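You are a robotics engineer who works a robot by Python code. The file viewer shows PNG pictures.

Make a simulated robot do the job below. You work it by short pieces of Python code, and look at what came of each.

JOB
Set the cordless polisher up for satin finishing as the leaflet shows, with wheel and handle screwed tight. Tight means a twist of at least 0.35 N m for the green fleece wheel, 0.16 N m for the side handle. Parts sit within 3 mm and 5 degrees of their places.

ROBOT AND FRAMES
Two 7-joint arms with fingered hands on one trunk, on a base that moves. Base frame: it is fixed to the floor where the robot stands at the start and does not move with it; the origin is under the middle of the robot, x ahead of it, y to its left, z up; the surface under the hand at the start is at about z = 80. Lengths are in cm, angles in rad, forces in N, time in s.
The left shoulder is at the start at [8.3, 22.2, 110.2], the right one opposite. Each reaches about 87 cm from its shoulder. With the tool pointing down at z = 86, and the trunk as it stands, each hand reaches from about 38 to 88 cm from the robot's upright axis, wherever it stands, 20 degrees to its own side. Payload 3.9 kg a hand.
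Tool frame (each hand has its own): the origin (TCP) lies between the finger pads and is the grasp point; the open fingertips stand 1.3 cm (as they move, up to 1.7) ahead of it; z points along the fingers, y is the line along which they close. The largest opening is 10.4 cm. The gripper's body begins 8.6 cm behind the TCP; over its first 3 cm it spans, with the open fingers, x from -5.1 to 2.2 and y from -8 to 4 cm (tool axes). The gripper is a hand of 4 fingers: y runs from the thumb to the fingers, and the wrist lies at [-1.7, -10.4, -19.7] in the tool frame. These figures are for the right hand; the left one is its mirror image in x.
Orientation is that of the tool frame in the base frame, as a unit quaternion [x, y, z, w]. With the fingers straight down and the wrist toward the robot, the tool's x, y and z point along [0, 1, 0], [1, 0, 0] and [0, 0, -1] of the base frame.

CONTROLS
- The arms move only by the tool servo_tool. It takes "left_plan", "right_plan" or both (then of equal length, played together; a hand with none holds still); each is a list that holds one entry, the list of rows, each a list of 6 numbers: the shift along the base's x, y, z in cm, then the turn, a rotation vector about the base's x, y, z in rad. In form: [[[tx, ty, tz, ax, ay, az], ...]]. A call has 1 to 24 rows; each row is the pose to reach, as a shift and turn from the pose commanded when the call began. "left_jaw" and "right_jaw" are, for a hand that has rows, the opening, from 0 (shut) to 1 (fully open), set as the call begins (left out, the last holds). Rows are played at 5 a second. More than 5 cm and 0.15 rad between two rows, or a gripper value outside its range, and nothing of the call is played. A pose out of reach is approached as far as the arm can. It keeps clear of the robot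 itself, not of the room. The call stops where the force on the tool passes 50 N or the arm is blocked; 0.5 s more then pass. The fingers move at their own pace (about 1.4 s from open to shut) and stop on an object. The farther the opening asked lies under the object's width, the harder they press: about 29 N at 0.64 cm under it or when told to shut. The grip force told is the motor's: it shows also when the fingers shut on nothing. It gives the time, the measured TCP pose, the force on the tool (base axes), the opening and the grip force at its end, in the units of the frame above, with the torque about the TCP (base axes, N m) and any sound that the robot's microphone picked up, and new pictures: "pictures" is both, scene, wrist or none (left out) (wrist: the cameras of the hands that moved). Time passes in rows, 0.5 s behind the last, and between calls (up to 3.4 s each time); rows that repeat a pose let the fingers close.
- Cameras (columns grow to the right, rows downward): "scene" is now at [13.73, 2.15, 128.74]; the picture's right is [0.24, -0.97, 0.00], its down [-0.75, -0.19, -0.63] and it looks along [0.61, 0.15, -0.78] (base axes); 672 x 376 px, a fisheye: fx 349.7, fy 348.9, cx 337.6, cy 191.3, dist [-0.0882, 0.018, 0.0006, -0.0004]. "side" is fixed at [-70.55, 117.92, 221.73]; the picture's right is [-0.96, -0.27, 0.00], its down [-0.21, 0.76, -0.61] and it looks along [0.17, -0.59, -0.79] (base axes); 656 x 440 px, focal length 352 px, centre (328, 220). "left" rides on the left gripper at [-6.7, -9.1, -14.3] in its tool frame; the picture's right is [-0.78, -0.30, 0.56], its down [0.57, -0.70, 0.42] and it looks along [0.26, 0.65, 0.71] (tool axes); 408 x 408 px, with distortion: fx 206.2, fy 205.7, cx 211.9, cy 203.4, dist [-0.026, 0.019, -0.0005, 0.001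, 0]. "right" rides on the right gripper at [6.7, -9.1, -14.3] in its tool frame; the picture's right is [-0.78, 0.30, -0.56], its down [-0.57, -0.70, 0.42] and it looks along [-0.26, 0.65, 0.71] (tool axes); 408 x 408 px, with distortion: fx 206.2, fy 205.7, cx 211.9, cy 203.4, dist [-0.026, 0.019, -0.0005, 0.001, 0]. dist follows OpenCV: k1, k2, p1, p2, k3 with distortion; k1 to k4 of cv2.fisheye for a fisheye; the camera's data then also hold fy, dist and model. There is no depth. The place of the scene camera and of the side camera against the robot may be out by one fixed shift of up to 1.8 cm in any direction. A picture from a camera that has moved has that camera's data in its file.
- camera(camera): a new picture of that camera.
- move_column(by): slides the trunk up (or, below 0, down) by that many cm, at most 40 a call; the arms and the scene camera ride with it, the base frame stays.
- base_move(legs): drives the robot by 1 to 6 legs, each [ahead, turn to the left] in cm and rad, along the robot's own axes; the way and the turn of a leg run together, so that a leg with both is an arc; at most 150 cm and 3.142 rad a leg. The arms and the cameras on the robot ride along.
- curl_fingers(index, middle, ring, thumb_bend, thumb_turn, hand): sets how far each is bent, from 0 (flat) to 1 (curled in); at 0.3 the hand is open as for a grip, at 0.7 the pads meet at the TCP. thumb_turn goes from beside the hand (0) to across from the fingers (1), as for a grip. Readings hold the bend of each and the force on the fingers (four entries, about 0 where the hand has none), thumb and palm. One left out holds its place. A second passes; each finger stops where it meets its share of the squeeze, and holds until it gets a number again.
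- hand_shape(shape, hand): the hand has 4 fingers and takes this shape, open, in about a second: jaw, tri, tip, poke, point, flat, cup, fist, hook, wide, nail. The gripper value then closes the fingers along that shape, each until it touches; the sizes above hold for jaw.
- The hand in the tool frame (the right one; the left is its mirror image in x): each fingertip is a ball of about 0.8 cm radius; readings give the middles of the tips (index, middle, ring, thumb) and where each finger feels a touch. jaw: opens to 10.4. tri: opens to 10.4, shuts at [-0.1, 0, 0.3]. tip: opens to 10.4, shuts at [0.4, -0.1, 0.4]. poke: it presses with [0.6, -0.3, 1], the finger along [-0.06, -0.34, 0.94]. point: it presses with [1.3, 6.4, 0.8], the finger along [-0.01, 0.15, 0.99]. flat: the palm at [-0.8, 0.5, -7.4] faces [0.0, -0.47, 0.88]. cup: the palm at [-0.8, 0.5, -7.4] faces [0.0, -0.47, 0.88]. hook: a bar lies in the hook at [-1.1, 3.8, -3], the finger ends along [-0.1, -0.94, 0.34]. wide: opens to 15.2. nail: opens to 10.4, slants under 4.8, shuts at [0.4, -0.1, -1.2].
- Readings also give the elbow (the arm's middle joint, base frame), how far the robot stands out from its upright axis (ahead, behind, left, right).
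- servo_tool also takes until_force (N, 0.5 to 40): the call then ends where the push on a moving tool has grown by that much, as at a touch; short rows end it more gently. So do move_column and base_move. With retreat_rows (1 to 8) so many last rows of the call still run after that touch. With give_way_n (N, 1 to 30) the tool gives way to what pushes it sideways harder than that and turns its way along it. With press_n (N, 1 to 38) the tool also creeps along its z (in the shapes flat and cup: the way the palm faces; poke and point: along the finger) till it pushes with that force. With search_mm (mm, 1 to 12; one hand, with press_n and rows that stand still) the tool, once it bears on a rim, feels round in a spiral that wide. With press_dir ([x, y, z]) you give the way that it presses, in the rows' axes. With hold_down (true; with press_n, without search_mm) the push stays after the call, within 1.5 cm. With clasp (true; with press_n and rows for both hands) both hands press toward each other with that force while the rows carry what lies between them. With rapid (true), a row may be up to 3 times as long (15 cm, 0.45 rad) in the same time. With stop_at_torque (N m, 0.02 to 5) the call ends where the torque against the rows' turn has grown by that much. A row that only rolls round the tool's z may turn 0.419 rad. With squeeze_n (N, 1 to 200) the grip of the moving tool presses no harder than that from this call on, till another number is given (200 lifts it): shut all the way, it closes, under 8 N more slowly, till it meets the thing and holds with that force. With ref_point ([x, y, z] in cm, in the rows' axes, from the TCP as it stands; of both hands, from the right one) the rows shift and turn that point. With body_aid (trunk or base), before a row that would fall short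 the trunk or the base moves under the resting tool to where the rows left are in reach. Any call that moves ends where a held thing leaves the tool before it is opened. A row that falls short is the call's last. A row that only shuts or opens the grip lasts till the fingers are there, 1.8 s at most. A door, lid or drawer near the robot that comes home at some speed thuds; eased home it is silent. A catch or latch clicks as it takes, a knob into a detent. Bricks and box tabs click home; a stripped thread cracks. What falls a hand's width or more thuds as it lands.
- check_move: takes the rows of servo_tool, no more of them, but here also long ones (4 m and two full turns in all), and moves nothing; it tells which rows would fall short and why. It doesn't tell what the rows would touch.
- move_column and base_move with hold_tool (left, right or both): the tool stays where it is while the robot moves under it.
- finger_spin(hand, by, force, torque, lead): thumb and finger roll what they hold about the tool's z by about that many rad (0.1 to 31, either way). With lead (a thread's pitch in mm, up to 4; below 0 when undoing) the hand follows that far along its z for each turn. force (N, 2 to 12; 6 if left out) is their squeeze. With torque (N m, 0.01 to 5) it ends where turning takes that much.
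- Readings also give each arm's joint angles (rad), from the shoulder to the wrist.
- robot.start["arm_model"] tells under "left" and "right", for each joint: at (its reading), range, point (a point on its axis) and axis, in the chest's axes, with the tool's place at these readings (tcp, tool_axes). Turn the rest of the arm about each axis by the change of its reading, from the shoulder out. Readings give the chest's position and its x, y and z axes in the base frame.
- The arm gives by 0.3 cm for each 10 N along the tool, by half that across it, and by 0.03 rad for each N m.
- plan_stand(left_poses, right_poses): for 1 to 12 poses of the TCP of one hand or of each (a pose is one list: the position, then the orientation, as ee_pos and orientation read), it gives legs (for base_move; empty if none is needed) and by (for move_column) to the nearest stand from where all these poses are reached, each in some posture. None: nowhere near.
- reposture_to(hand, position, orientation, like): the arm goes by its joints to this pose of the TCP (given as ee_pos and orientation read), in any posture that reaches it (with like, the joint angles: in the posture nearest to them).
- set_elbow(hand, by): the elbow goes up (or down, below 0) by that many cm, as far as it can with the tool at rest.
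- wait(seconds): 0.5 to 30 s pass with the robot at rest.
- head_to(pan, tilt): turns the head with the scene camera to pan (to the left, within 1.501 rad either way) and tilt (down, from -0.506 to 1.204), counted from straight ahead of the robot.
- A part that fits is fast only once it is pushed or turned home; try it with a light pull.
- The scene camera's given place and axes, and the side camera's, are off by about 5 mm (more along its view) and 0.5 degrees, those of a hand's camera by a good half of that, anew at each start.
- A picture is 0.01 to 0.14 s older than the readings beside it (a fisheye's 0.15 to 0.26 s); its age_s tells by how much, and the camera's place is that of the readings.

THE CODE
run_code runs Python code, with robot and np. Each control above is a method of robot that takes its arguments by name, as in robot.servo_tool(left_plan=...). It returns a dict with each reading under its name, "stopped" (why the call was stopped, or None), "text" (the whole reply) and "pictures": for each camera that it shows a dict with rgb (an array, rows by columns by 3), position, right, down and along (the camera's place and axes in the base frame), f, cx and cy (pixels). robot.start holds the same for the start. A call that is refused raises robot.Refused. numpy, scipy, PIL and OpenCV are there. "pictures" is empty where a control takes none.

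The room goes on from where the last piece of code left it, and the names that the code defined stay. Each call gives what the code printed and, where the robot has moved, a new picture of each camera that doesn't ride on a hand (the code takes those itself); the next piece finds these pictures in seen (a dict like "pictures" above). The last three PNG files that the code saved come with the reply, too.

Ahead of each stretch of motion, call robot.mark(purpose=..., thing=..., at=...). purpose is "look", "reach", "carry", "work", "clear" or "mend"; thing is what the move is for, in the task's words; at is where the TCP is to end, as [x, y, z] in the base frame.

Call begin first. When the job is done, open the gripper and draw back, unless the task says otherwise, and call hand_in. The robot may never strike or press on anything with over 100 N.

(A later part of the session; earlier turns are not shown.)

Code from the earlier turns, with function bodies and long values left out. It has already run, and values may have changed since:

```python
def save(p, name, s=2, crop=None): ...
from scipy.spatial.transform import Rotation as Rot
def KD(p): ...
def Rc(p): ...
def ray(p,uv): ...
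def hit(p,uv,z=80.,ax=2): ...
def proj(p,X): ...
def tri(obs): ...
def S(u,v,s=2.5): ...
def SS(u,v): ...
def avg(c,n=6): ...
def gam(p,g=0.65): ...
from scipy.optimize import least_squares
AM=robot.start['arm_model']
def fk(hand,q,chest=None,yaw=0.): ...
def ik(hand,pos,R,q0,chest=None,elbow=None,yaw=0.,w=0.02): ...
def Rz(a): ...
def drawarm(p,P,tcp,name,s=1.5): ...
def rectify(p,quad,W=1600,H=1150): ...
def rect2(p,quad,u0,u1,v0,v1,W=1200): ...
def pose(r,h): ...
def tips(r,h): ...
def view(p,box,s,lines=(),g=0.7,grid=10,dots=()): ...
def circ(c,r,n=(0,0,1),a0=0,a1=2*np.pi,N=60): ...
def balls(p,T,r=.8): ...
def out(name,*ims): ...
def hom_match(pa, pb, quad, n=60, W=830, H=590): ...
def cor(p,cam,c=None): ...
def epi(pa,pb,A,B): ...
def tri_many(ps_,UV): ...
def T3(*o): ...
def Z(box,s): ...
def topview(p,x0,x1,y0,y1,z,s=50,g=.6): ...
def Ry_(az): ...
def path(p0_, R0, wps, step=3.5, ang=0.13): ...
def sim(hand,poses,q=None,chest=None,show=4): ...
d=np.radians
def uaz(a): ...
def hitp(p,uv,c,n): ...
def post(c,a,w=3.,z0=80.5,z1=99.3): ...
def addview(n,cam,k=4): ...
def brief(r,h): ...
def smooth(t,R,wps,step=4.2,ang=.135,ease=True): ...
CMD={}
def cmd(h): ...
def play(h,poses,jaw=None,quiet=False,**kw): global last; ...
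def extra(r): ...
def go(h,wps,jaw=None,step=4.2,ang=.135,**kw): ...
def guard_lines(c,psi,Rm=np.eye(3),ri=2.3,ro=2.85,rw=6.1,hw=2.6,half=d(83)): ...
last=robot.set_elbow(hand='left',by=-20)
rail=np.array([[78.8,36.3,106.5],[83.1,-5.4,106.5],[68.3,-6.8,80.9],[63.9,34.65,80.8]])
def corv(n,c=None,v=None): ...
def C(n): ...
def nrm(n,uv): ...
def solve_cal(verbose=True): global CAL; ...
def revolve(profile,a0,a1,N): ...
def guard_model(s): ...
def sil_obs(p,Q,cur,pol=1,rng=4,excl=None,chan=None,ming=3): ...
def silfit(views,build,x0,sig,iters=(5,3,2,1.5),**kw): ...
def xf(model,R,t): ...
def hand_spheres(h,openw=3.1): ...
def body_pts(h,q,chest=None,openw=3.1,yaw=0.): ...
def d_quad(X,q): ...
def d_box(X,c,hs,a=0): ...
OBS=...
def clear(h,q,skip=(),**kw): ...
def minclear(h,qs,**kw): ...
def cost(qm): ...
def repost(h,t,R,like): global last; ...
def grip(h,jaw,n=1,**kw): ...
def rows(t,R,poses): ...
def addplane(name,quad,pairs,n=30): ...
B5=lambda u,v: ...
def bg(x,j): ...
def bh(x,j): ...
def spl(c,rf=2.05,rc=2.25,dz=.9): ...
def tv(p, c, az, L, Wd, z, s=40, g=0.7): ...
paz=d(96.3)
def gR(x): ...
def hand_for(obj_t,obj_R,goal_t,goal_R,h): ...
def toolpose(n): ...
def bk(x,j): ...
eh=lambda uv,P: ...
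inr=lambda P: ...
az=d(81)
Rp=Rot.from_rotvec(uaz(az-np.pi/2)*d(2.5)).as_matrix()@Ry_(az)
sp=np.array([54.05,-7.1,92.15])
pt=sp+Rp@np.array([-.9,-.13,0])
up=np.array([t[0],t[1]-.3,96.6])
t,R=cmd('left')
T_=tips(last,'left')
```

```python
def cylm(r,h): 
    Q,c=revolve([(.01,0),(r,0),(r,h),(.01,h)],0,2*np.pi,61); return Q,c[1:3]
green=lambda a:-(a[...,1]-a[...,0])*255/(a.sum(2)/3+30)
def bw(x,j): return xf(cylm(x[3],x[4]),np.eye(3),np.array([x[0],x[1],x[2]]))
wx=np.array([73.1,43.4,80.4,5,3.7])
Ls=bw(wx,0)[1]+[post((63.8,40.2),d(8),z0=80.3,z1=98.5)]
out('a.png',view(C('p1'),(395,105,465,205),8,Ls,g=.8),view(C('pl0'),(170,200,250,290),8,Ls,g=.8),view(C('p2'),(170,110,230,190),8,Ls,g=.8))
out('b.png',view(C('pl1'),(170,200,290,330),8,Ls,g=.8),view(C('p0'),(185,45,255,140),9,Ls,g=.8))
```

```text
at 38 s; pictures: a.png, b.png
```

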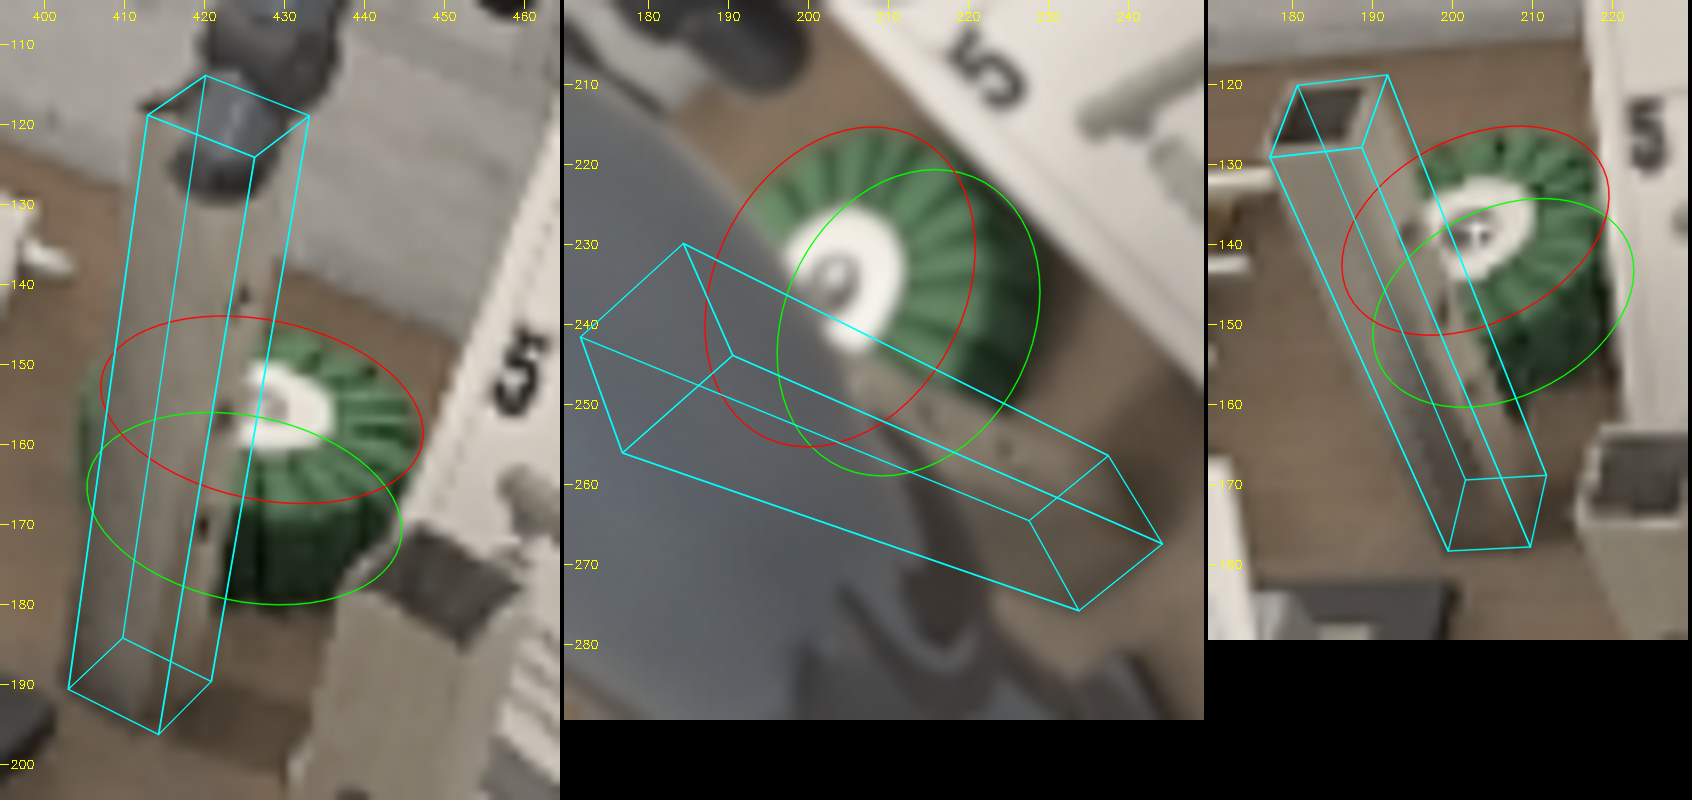

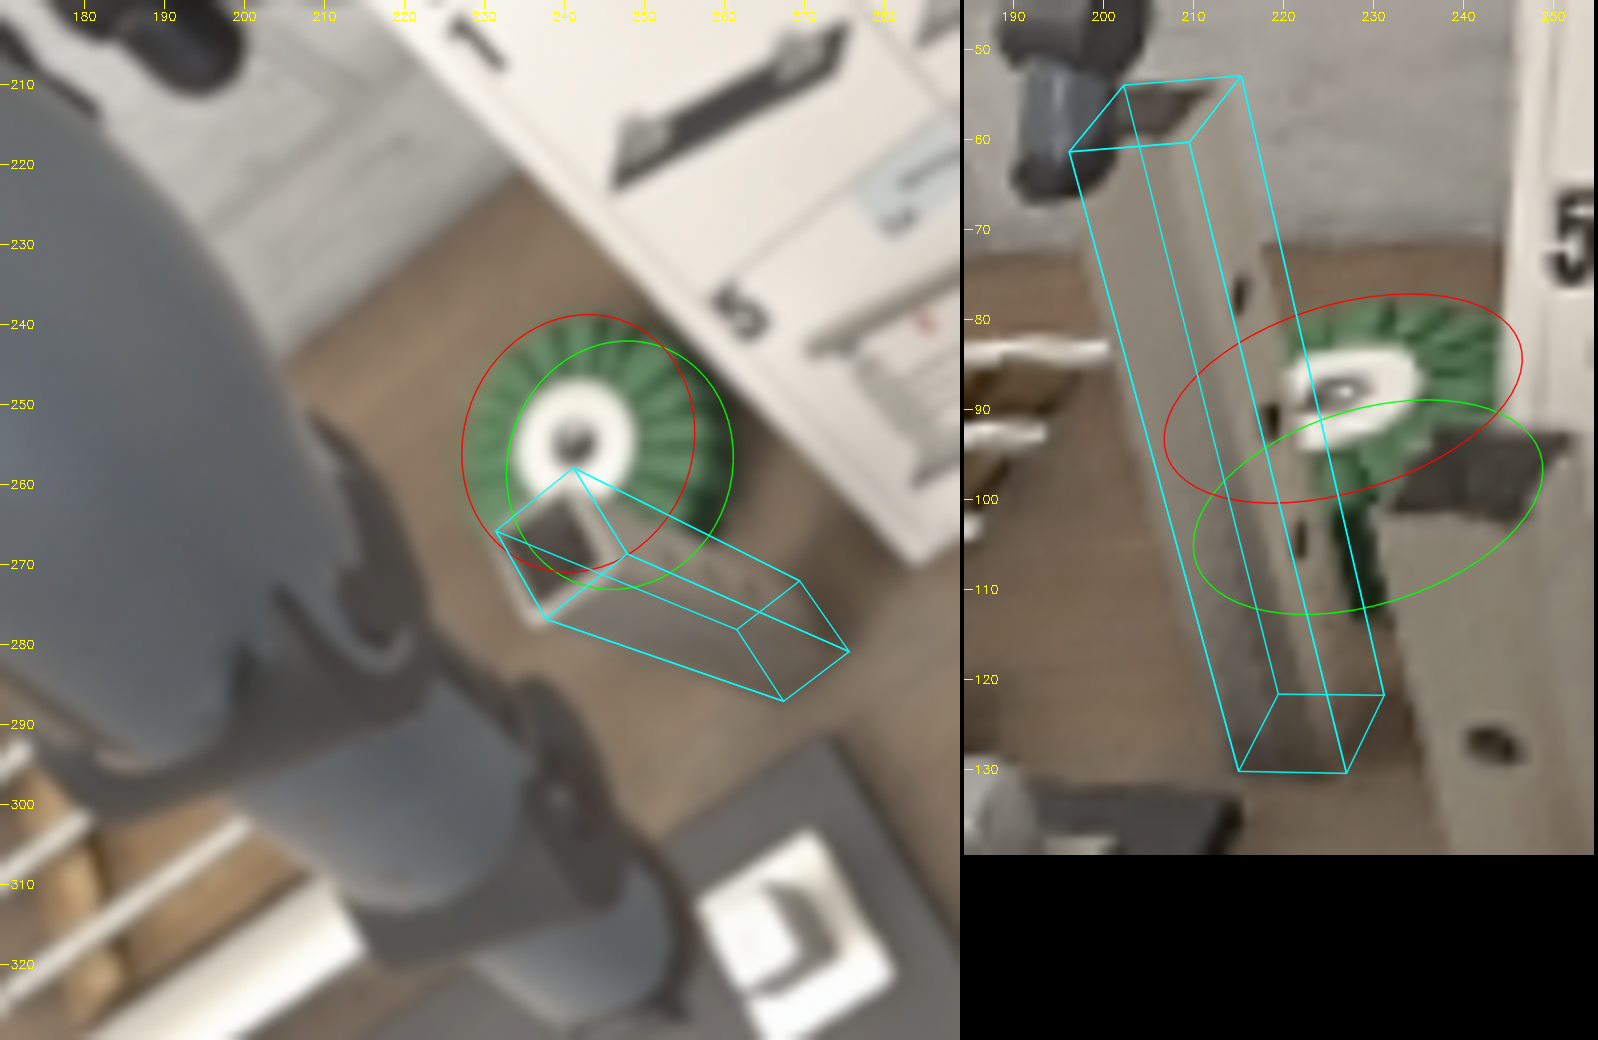

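```python
np.set_printoptions(precision=2)
OBS['post2']=lambda X:d_box(X,np.array([63.5,40.55,89.3]),np.array([1.5,1.5,9.1]),d(8))
wc=np.array([72.7,43.4,84.2])
def hand_clear(h,t,R,openw,keys=('leaf','rail','post1','post2')):
    Hs=hand_spheres(h,openw); X=Hs[:,:3]@R.T+t
    return {k:round(float(np.min(OBS[k](X)-Hs[:,3])),1) for k in keys}
for azd in range(-180,180,15):
    R=Ry_(d(azd)); t=wc+[0,0,-.8]
    c=hand_clear('left',t,R,12.4); cs=[hand_clear('left',t+[0,0,z],R,12.4) for z in np.arange(0,26,1.5)]
    wr=t+R@np.array([1.7,-10.4,-19.7])
    print(azd,c,{k:min(x[k] for x in cs) for k in ('rail','post2')},wr,round(np.linalg.norm(wr-[8.3,22.2,130]),1))
```

```text
-180 {'leaf': 27.5, 'rail': 2.5, 'post1': 16.3, 'post2': -0.5} {'rail': 1.4, 'post2': -0.5} [ 83.1  41.7 103.1] 81.8
-165 {'leaf': 27.9, 'rail': 2.5, 'post1': 16.0, 'post2': -0.2} {'rail': 2.2, 'post2': -0.2} [ 83.19  44.45 103.1 ] 82.6
-150 {'leaf': 28.3, 'rail': 1.6, 'post1': 16.5, 'post2': 0.0} {'rail': 0.9, 'post2': 0.0} [ 82.56  47.13 103.1 ] 82.8
-135 {'leaf': 28.7, 'rail': 2.2, 'post1': 16.7, 'post2': 0.8} {'rail': -0.3, 'post2': 0.8} [ 81.26  49.55 103.1 ] 82.4
-120 {'leaf': 28.0, 'rail': 2.2, 'post1': 16.9, 'post2': 2.5} {'rail': -0.7, 'post2': 2.5} [ 79.37  51.56 103.1 ] 81.5
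-105 {'leaf': 25.0, 'rail': 2.5, 'post1': 17.8, 'post2': 4.1} {'rail': -0.9, 'post2': 4.1} [ 77.03  53.01 103.1 ] 80.0
-90 {'leaf': 22.3, 'rail': 3.0, 'post1': 19.3, 'post2': 5.4} {'rail': -0.7, 'post2': 5.4} [ 74.4  53.8 103.1] 78.0
-75 {'leaf': 20.0, 'rail': 3.8, 'post1': 21.0, 'post2': 5.4} {'rail': -0.4, 'post2': 5.4} [ 71.65  53.89 103.1 ] 75.8
-60 {'leaf': 18.2, 'rail': 4.6, 'post1': 20.0, 'post2': 4.2} {'rail': -0.1, 'post2': 4.2} [ 68.97  53.26 103.1 ] 73.3
-45 {'leaf': 17.1, 'rail': 5.0, 'post1': 16.9, 'post2': 1.4} {'rail': 0.6, 'post2': 1.4} [ 66.55  51.96 103.1 ] 70.7
-30 {'leaf': 16.7, 'rail': 5.4, 'post1': 14.0, 'post2': -1.1} {'rail': 1.7, 'post2': -1.1} [ 64.54  50.07 103.1 ] 68.3
-15 {'leaf': 15.6, 'rail': 5.7, 'post1': 11.7, 'post2': -1.6} {'rail': 3.4, 'post2': -1.6} [ 63.09  47.73 103.1 ] 66.2
0 {'leaf': 14.6, 'rail': 5.4, 'post1': 10.6, 'post2': -1.0} {'rail': 5.1, 'post2': -1.0} [ 62.3  45.1 103.1] 64.5
15 {'leaf': 14.3, 'rail': 4.9, 'post1': 11.0, 'post2': -2.2} {'rail': 4.9, 'post2': -2.2} [ 62.21  42.35 103.1 ] 63.5
30 {'leaf': 14.7, 'rail': 3.5, 'post1': 11.2, 'post2': -2.3} {'rail': 3.5, 'post2': -2.3} [ 62.84  39.67 103.1 ] 63.3
45 {'leaf': 15.8, 'rail': 1.0, 'post1': 10.5, 'post2': -2.0} {'rail': 1.0, 'post2': -2.0} [ 64.14  37.25 103.1 ] 63.8
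60 {'leaf': 17.5, 'rail': -1.6, 'post1': 10.9, 'post2': -0.8} {'rail': -1.6, 'post2': -0.8} [ 66.03  35.24 103.1 ] 65.0
75 {'leaf': 19.7, 'rail': -0.3, 'post1': 12.4, 'post2': 0.6} {'rail': -2.1, 'post2': 0.6} [ 68.37  33.79 103.1 ] 66.8
90 {'leaf': 22.3, 'rail': -0.9, 'post1': 14.6, 'post2': 1.8} {'rail': -1.7, 'post2': 1.8} [ 71.   33.  103.1] 69.1
105 {'leaf': 25.0, 'rail': -2.6, 'post1': 17.1, 'post2': 2.6} {'rail': -2.6, 'post2': 2.6} [ 73.75  32.91 103.1 ] 71.6
120 {'leaf': 26.7, 'rail': -4.1, 'post1': 18.9, 'post2': 2.4} {'rail': -4.1, 'post2': 2.4} [ 76.43  33.54 103.1 ] 74.1
135 {'leaf': 26.9, 'rail': -2.7, 'post1': 19.4, 'post2': 2.0} {'rail': -4.2, 'post2': 2.0} [ 78.85  34.84 103.1 ] 76.6
150 {'leaf': 27.0, 'rail': -0.9, 'post1': 19.0, 'post2': 0.6} {'rail': -2.3, 'post2': 0.6} [ 80.86  36.73 103.1 ] 78.7
165 {'leaf': 27.2, 'rail': 1.1, 'post1': 17.4, 'post2': -0.8} {'rail': -0.6, 'post2': -0.8} [ 82.31  39.07 103.1 ] 80.5
at 38 s; pictures: none, as the robot has not moved
```

```python
def simc(hand,poses,q,chest,show=3,openw=3.1,keys=None,elb=None):
    rg=np.array(AM[hand]['range']); mid=rg.mean(1); half=(rg[:,1]-rg[:,0])/2; qs=[]
    for i,(p,R) in enumerate(poses):
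        q0=q.copy()
        def f(x):
            t,Rt,P=fk(hand,x,chest)
            return np.r_[t-p,30*Rot.from_matrix(Rt@R.T).as_rotvec(),.1*(x-q0),.04*((x-mid)/half)**5]
        s=least_squares(f,np.clip(q,rg[:,0]+1e-4,rg[:,1]-1e-4),bounds=(rg[:,0],rg[:,1]),max_nfev=30); q=s.x; e=np.linalg.norm(s.fun[:6]); qs.append(q)
        if i%show==0 or i==len(poses)-1 or e>.2:
            c=clear(hand,q,chest=chest,openw=openw); 
            print(i,p,'err %.1f'%e,q,'elb',fk(hand,q,chest)[2][3].round(0),{k:round(v,1) for k,v in c.items() if v<8})
    return qs
wa=d(-57); wg=wc+[0,0,-.9]
t,R=pose(last,'left'); ch=np.array([0,0,129.7])
P1=smooth(t,R,[(t+[0,0,5],R),(np.array([55,8,110.]),Ry_(d(25))),(np.array([54,36,116.]),Ry_(d(-45)))])
qs=simc('left',P1,np.array(last['left_joint angles']),ch,openw=10)
for fw in [16,20]:
    print('base',fw)
    t2=P1[-1][0]+[fw,0,0]
    P2=smooth(t2,P1[-1][1],[(wg+[-1,3.5,24],Ry_(wa)),(wg+[0,2.5,9],Ry_(wa)),(wg+[0,0,3.5],Ry_(wa)),(wg,Ry_(wa))])
    simc('left',P2,qs[-1],ch+[fw,0,0],show=1,openw=12.6)
```

```text
0 [55.11 -7.57 95.17] err 0.0 [ 1.52 -0.03 -1.7   1.02  1.41 -1.79  2.77] elb [ 35.  11. 126.] {'pol': 3.3}
3 [ 55.1   -5.2  102.93] err 0.0 [ 1.72  0.27 -1.72  1.5   1.43 -1.72  2.65] elb [ 38.  17. 134.] {}
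6 [ 55.05   2.22 107.66] err 0.0 [ 1.81  0.69 -1.79  1.96  1.25 -1.53  2.38] elb [ 36.  28. 140.] {}
9 [ 54.97  10.14 110.8 ] err 0.0 [ 1.82  1.12 -1.85  2.23  1.03 -1.27  1.96] elb [ 30.  38. 142.] {}
12 [ 54.74  18.38 113.4 ] err 0.0 [ 1.8   1.52 -1.87  2.33  1.03 -0.92  1.34] elb [ 21.  46. 142.] {}
15 [ 54.37  27.68 115.3 ] err 0.0 [ 1.8   1.79 -1.84  2.22  1.58 -0.71  0.36] elb [ 14.  49. 141.] {}
18 [ 54.  36. 116.] err 0.0 [ 1.77  1.83 -1.77  1.92  2.17 -0.87 -0.54] elb [ 13.  49. 141.] {}
base 16
0 [ 70.31  38.48 115.  ] err 0.0 [ 1.73  1.81 -1.77  1.83  2.25 -0.9  -0.68] elb [ 30.  49. 141.] {'rail': 7.4}
1 [ 70.83  42.59 112.86] err 0.0 [ 1.65  1.76 -1.76  1.66  2.37 -0.95 -0.92] elb [ 31.  49. 140.] {'rail': 5.9}
2 [ 71.29  45.61 110.35] err 0.0 [ 1.56  1.69 -1.74  1.49  2.47 -1.01 -1.11] elb [ 33.  49. 139.] {'rail': 5.1}
3 [ 71.67  46.89 107.55] err 0.0 [ 1.46  1.62 -1.71  1.38  2.53 -1.04 -1.26] elb [ 35.  48. 138.] {'rail': 4.8}
4 [ 72.02  46.84 104.23] err 0.0 [ 1.38  1.56 -1.68  1.33  2.55 -1.   -1.31] elb [ 36.  48. 137.] {'rail': 3.8}
5 [ 72.35  46.65 100.28] err 0.0 [ 1.28  1.5  -1.65  1.28  2.57 -0.95 -1.36] elb [ 38.  48. 135.] {'rail': 3.1}
6 [72.6  46.33 96.14] err 0.0 [ 1.18  1.43 -1.6   1.21  2.58 -0.92 -1.41] elb [ 39.  47. 133.] {'rail': 3.3}
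7 [72.7  45.89 92.23] err 0.0 [ 1.09  1.35 -1.55  1.14  2.58 -0.89 -1.46] elb [ 40.  47. 130.] {'rail': 4.0, 'post2': 6.9}
8 [72.7  44.04 88.74] err 0.0 [ 1.02  1.29 -1.51  1.13  2.56 -0.83 -1.46] elb [ 41.  46. 128.] {'rail': 3.4, 'post2': 5.3, 'table': 7.2}
9 [72.7  43.4  85.07] err 0.0 [ 0.94  1.2  -1.46  1.04  2.54 -0.81 -1.5 ] elb [ 41.  45. 126.] {'rail': 4.3, 'post2': 3.9, 'table': 3.6}
10 [72.7 43.4 83.3] err 0.0 [ 0.9   1.15 -1.4   0.98  2.52 -0.83 -1.52] elb [ 42.  45. 124.] {'rail': 4.7, 'post2': 3.7, 'table': 1.8}
base 20
0 [ 73.44  38.48 115.01] err 0.0 [ 1.74  1.84 -1.77  1.87  2.24 -0.9  -0.67] elb [ 33.  49. 141.] {'rail': 7.3}
1 [ 72.56  42.57 112.88] err 0.0 [ 1.68  1.84 -1.79  1.75  2.35 -0.95 -0.9 ] elb [ 33.  49. 140.] {'rail': 5.4}
2 [ 71.95  45.58 110.38] err 0.0 [ 1.61  1.81 -1.79  1.63  2.45 -0.99 -1.1 ] elb [ 34.  49. 140.] {'rail': 4.9}
3 [ 71.7   46.89 107.59] err 0.0 [ 1.53  1.76 -1.79  1.55  2.52 -1.   -1.25] elb [ 35.  49. 139.] {'rail': 4.8}
4 [ 71.84  46.84 104.28] err 0.0 [ 1.45  1.71 -1.79  1.52  2.55 -0.95 -1.31] elb [ 36.  49. 138.] {'rail': 3.9}
5 [ 72.18  46.65 100.33] err 0.0 [ 1.35  1.64 -1.76  1.47  2.6  -0.89 -1.38] elb [ 38.  49. 137.] {'rail': 3.2}
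6 [72.54 46.33 96.17] err 0.0 [ 1.24  1.56 -1.72  1.4   2.63 -0.84 -1.44] elb [ 40.  49. 135.] {'rail': 3.3}
7 [72.7  45.89 92.25] err 0.0 [ 1.13  1.48 -1.66  1.33  2.65 -0.8  -1.49] elb [ 41.  48. 133.] {'rail': 4.0, 'post2': 6.9}
8 [72.7  44.04 88.75] err 0.0 [ 1.05  1.42 -1.62  1.33  2.63 -0.74 -1.5 ] elb [ 42.  48. 131.] {'rail': 3.4, 'post2': 5.3, 'table': 7.3}
9 [72.7  43.4  85.08] err 0.0 [ 0.96  1.34 -1.55  1.25  2.62 -0.72 -1.53] elb [ 43.  47. 128.] {'rail': 4.3, 'post2': 3.9, 'table': 3.6}
10 [72.7 43.4 83.3] err 0.0 [ 0.9   1.29 -1.5   1.2   2.59 -0.72 -1.55] elb [ 43.  47. 126.] {'rail': 4.7, 'post2': 3.7, 'table': 1.8}
at 38 s; pictures: none, as the robot has not moved
```

```python
t,R=cmd('left')
wps=[(t+[0,0,5],R),(np.array([62,5,109.]),Ry_(d(35))),(np.array([64,28,114.]),Ry_(d(-20))),(np.array([56,46.5,114.]),Ry_(wa))]
P1=smooth(t,R,wps); print(len(P1))
qs=simc('left',P1,np.array(last['left_joint angles']),ch,openw=5)
r=robot.check_move(left_plan=[rows(t,R,P1[:24])]); print(r['text'])
if 'every row is in reach' in r['text']:
    robot.mark(purpose='reach',thing='green fleece wheel',at=[float(v) for v in wg])
    play('left',P1)
    addview('p10','scene',6);addview('pl14','left');addview('pr3','right',6)
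    ex0=lambda uv,P:inr(P)
    xg,O=silfit([C('p10'),C('pr3')],bh,[sp[0],-7.1,90.6,0,0,paz],[.15,.15,.5,.1,.1,.1],iters=(3,2,1.5),excls=[ex0,ex0],ming=2); print(xg,np.degrees(xg[3:]))
    out('a.png',view(C('p10'),(350,155,430,235),10,bh(xg,0)[1]),view(C('pr3'),(80,225,160,305),10,bh(xg,0)[1]))
```

```text
21
0 [55.11 -7.57 95.11] err 0.0 [ 1.52 -0.03 -1.7   1.02  1.41 -1.79  2.77] elb [ 35.  11. 126.] {'pol': 3.1}
3 [ 56.98  -5.02 103.11] err 0.0 [ 1.71  0.26 -1.72  1.42  1.42 -1.71  2.6 ] elb [ 38.  17. 134.] {}
6 [ 61.26   2.54 107.94] err 0.0 [ 1.78  0.63 -1.78  1.72  1.26 -1.48  2.23] elb [ 37.  26. 139.] {}
9 [ 62.84  10.45 110.98] err 0.0 [ 1.78  0.99 -1.82  1.93  1.1  -1.19  1.81] elb [ 33.  36. 141.] {}
12 [ 63.74  19.87 113.29] err 0.0 [ 1.75  1.32 -1.82  1.98  1.16 -0.86  1.2 ] elb [ 26.  43. 141.] {}
15 [ 63.84  29.99 114.  ] err 0.0 [ 1.66  1.51 -1.73  1.82  1.7  -0.69  0.22] elb [ 22.  46. 140.] {}
18 [ 59.33  40.9  114.  ] err 0.0 [ 1.49  1.64 -1.54  1.56  2.28 -0.96 -0.76] elb [ 19.  48. 139.] {}
20 [ 56.   46.5 114. ] err 0.0 [ 1.42  1.66 -1.48  1.4   2.43 -1.17 -1.12] elb [ 18.  49. 139.] {}
every row is in reach
left fingertips at the last pose, as now bent (base frame): [[56.7, 43.3, 113.4], [58.5, 44.4, 113.4], [60.2, 45.6, 113.7], [53.9, 49.5, 113.4]]
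stopped None t 42.9
  ee_pos [55.67, 46.64, 113.72]
  orientation [0.959, 0.284, 0.005, 0.004]
  force [-0.2, -0.5, -0.1]
  wrist_torque [-0.02, -0.02, 0.0]
  opening 5.06
  grasp_force 0.1
  finger forces [0.1, 0.0, 0.1, 0.0, 0.0, 0.1]
  joint angles [1.417, 1.679, -1.492, 1.407, 2.445, -1.159, -1.143]
  elbow [17.59, 48.84, 138.86]
  chest [0.1, 0.07, 129.62]
  >> left joints allow a turn about the tool's z of: [1.222, -3.84]
n [124, 155] med res 0.36
[53.96 -6.98 90.75 -0.03  0.06  1.69] [-1.94  3.25 96.67]
at 43 s; pictures: scene, side, a.png
```

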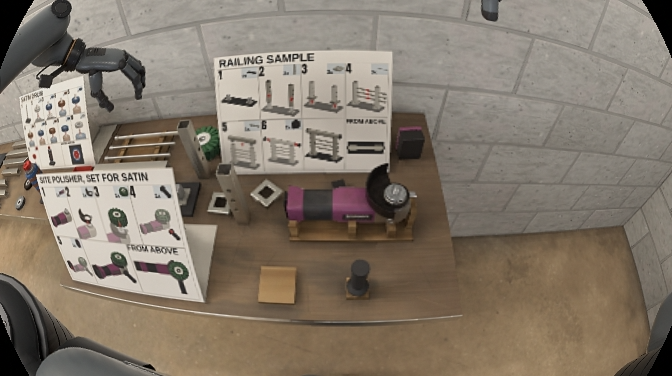

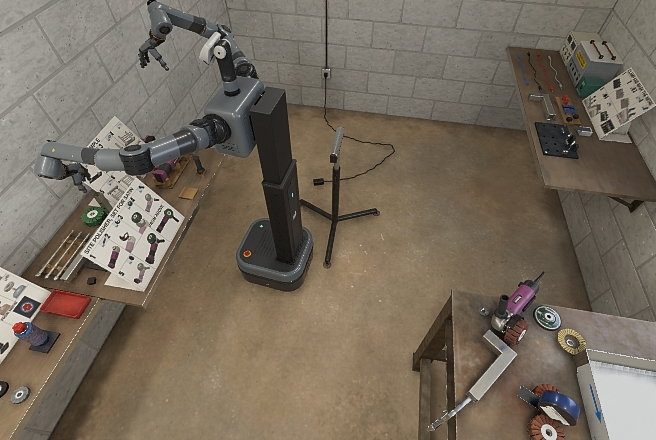

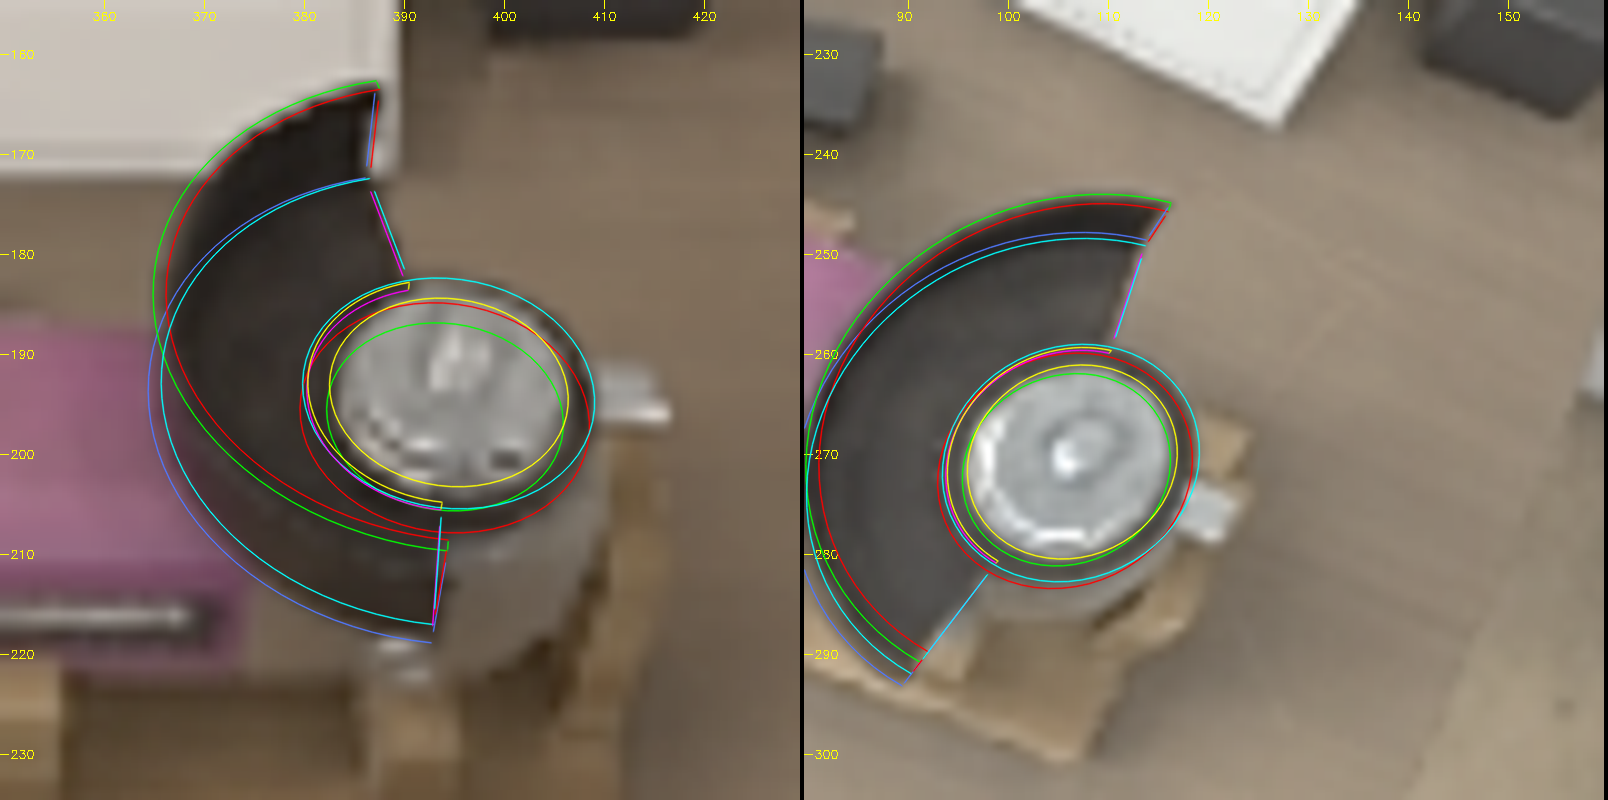

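```python
last=robot.base_move(legs=[[16,0]]); CMD.clear(); brief(last,'left'); extra(last); print(last['robot x, y, heading'],last['chest axes'])
last=robot.hand_shape(shape='wide',hand='left'); print(last['left_opening'],last['left_fingertips'])
addview('p11','scene',6);addview('pl15','left')
wx=np.array([72.7,43.4,80.4,5.2,3.8])
def edge(q): return np.vstack([np.linspace(q[i],q[(i+1)%4],20) for i in range(4)])
Ls=bw(wx,0)[1]+[post((63.5,40.55),d(8),z0=80.3,z1=98.3),edge(rail)]
out('a.png',view(C('pl15'),(0,0,408,408),3,Ls,g=.8,grid=20))
out('b.png',view(C('p11'),(90,100,330,290),5,Ls,g=.8))
```

```text
stopped None t 44.5
  ee_pos [71.34, 46.76, 113.81]
  orientation [0.959, 0.284, 0.006, 0.006]
  force [-0.2, 0.2, 0.1]
  wrist_torque [0.0, -0.04, 0.03]
  opening 5.06
  grasp_force 0.1
  finger forces [0.0, 0.0, 0.0, 0.1, 0.0, 0.0]
  joint angles [1.417, 1.679, -1.491, 1.408, 2.443, -1.159, -1.143]
  elbow [33.52, 48.71, 138.62]
  chest [15.68, 0.01, 129.73]
[16.18, 0.1, 0.004] [[1.0, 0.0013, 0.003], [-0.0013, 1.0, -0.0002], [-0.003, 0.0002, 1.0]]
14.92 [[-1.44, 8.07, -1.27], [1.08, 8.05, -1.16], [3.66, 7.96, -1.42], [0.04, -8.31, -1.46]]
at 45 s; pictures: scene, side, a.png, b.png
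```

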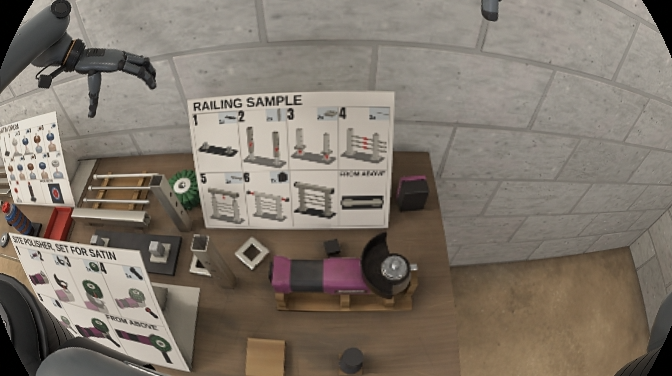

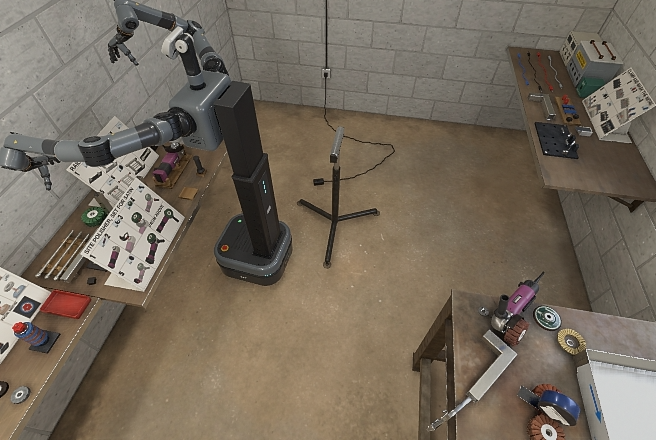

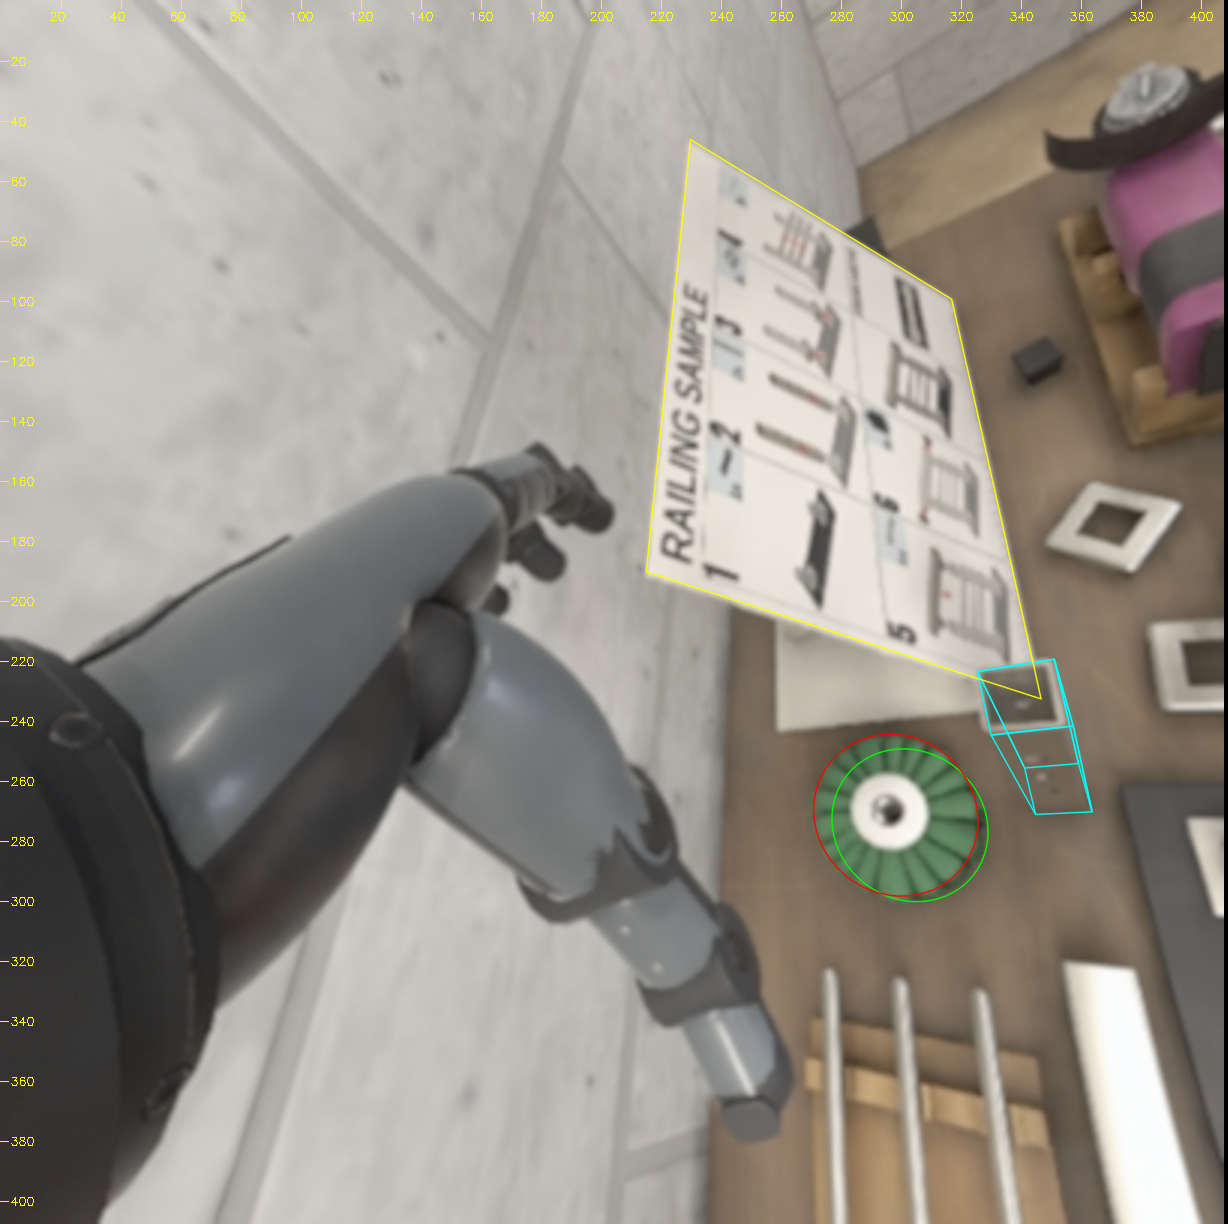

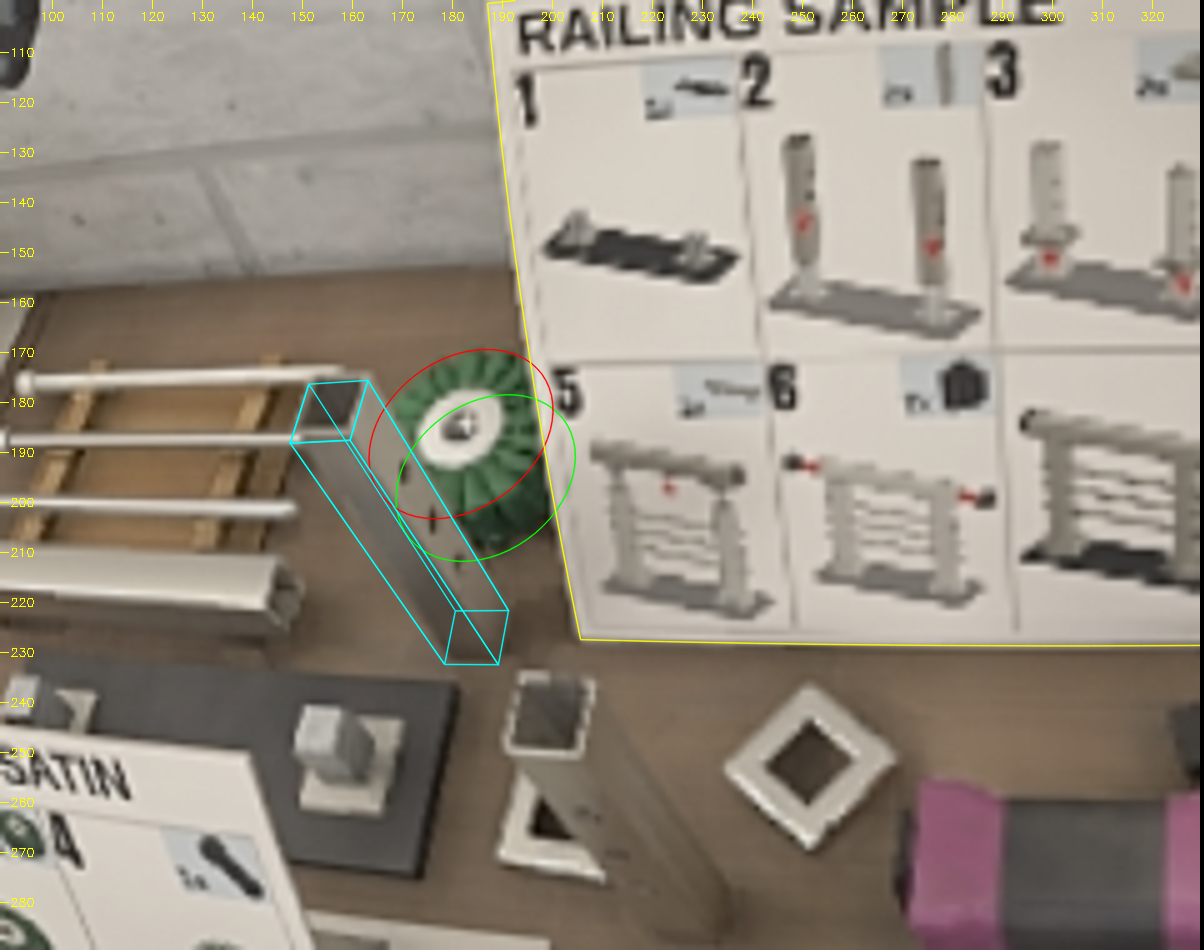

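```python
for a,b in [((276.3,323),(158,174.7)),((299.5,326),(153,187.7)),((326,330),(148.3,201.3))]: print(T3(('pl15',a),('p11',b)))
print('tube',T3(('pl15',(354.5,320.5)),('p11',(144.5,211))))
print('hub',T3(('pl15',(295.3,269.6)),('p11',(181.6,184.7)),('pl1',(241,254.6)),('p0',(226.7,87.8))))
exs=[lambda uv,P:uv[0]>322 and uv[1]<250,lambda uv,P:uv[0]>193 or uv[0]<168+(uv[1]-182)*.62,lambda uv,P:uv[1]>258 or (uv[0]>250 and uv[1]<248),lambda uv,P:uv[0]<431 and uv[0]>406]
wx,O=silfit([C(n) for n in ['pl15','p11','pl1','p1']],bw,wx,[.5,.5,.15,.3,.5],iters=(3,2,1.5),excls=exs,chan=green,ming=2); print(wx)
Ls=bw(wx,0)[1]
out('a.png',view(C('pl15'),(260,235,340,315),9,Ls,g=.8),view(C('p11'),(155,160,215,220),12,Ls,g=.8))
```

```text
(array([76.8 , 53.64, 82.4 ]), np.float64(0.2))
(array([72.39, 53.23, 82.56]), np.float64(0.0))
(array([68.07, 52.88, 82.56]), np.float64(0.2))
tube (array([63.61, 50.57, 85.35]), np.float64(0.1))
hub (array([72.95, 43.35, 84.3 ]), np.float64(0.6))
n [65, 20, 29, 29] med res 0.33
[72.77 43.44 80.95  5.15  2.98]
at 45 s; pictures: a.png
```

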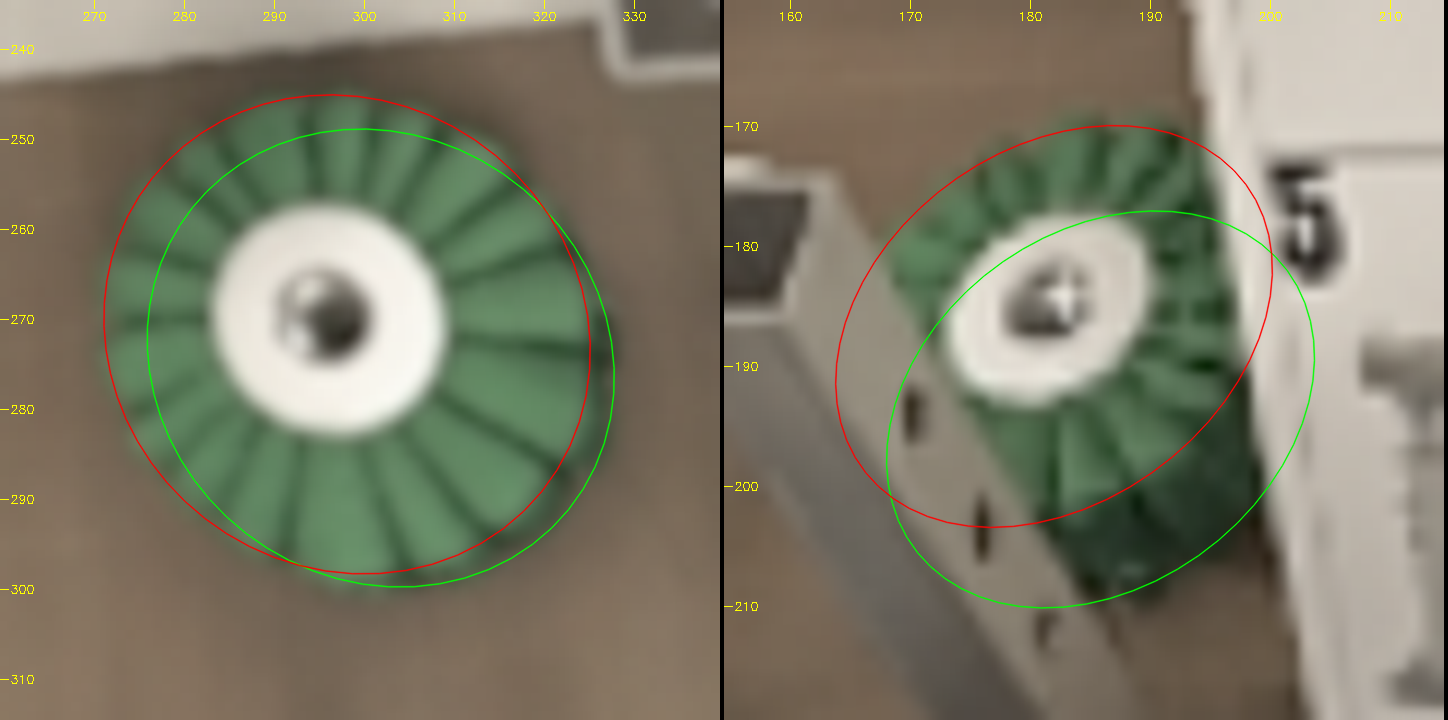

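```python
wc=np.array([72.8,43.42,84.3]); wg=np.array([wc[0],wc[1],83.1]); Rw=Ry_(wa)
t,R=cmd('left')
P2=smooth(t,R,[(wg+[-1,3.8,22],Rw),(wg+[-.3,2.6,10],Rw),(wg+[0,0.3,4.5],Rw)],step=3.5)
r=robot.check_move(left_plan=[rows(t,R,P2+[(wg,Rw)])]); print(r['text'])
if 'every row is in reach' in r['text']:
    play('left',P2,jaw=.825)
    print(last['left_fingertips'],tips(last,'left')-wc)
    addview('pl16','left');addview('p12','scene',4)
    out('a.png',view(C('pl16'),(120,130,408,408),4,Ls+[post((63.5,40.55),d(8),z0=80.3,z1=98.3),edge(rail)],g=.8,grid=20))
    out('b.png',view(C('p12'),(90,100,270,260),6,Ls,g=.8))
```

```text
every row is in reach
left fingertips at the last pose, as now bent (base frame): [[75.9, 35.8, 84.6], [78.0, 37.3, 84.3], [80.2, 38.8, 84.6], [68.2, 50.4, 84.7]]
stopped None t 47.8
  ee_pos [72.82, 43.95, 87.85]
  orientation [0.959, 0.283, 0.0, -0.001]
  force [-0.6, 0.4, 0.3]
  wrist_torque [0.0, -0.01, 0.0]
  opening 12.46
  grasp_force 0.0
  finger forces [0.0, 0.0, 0.1, 0.1, 0.1, 0.0]
  joint angles [0.949, 1.265, -1.415, 1.119, 2.489, -0.833, -1.44]
  elbow [40.53, 46.2, 126.88]
  chest [16.09, -0.03, 129.85]
  >> left joints allow a turn about the tool's z of: [0.524, -0.524]
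[[-1.34, 6.96, -0.35], [1.08, 6.98, -0.15], [3.58, 7.12, -0.55], [0.01, -7.02, -0.36]] [[ 2.67 -6.04  3.89]
 [ 4.72 -4.75  3.69]
 [ 6.89 -3.51  4.09]
 [-3.78  6.43  3.92]]
at 48 s; pictures: scene, side, a.png, b.png
```

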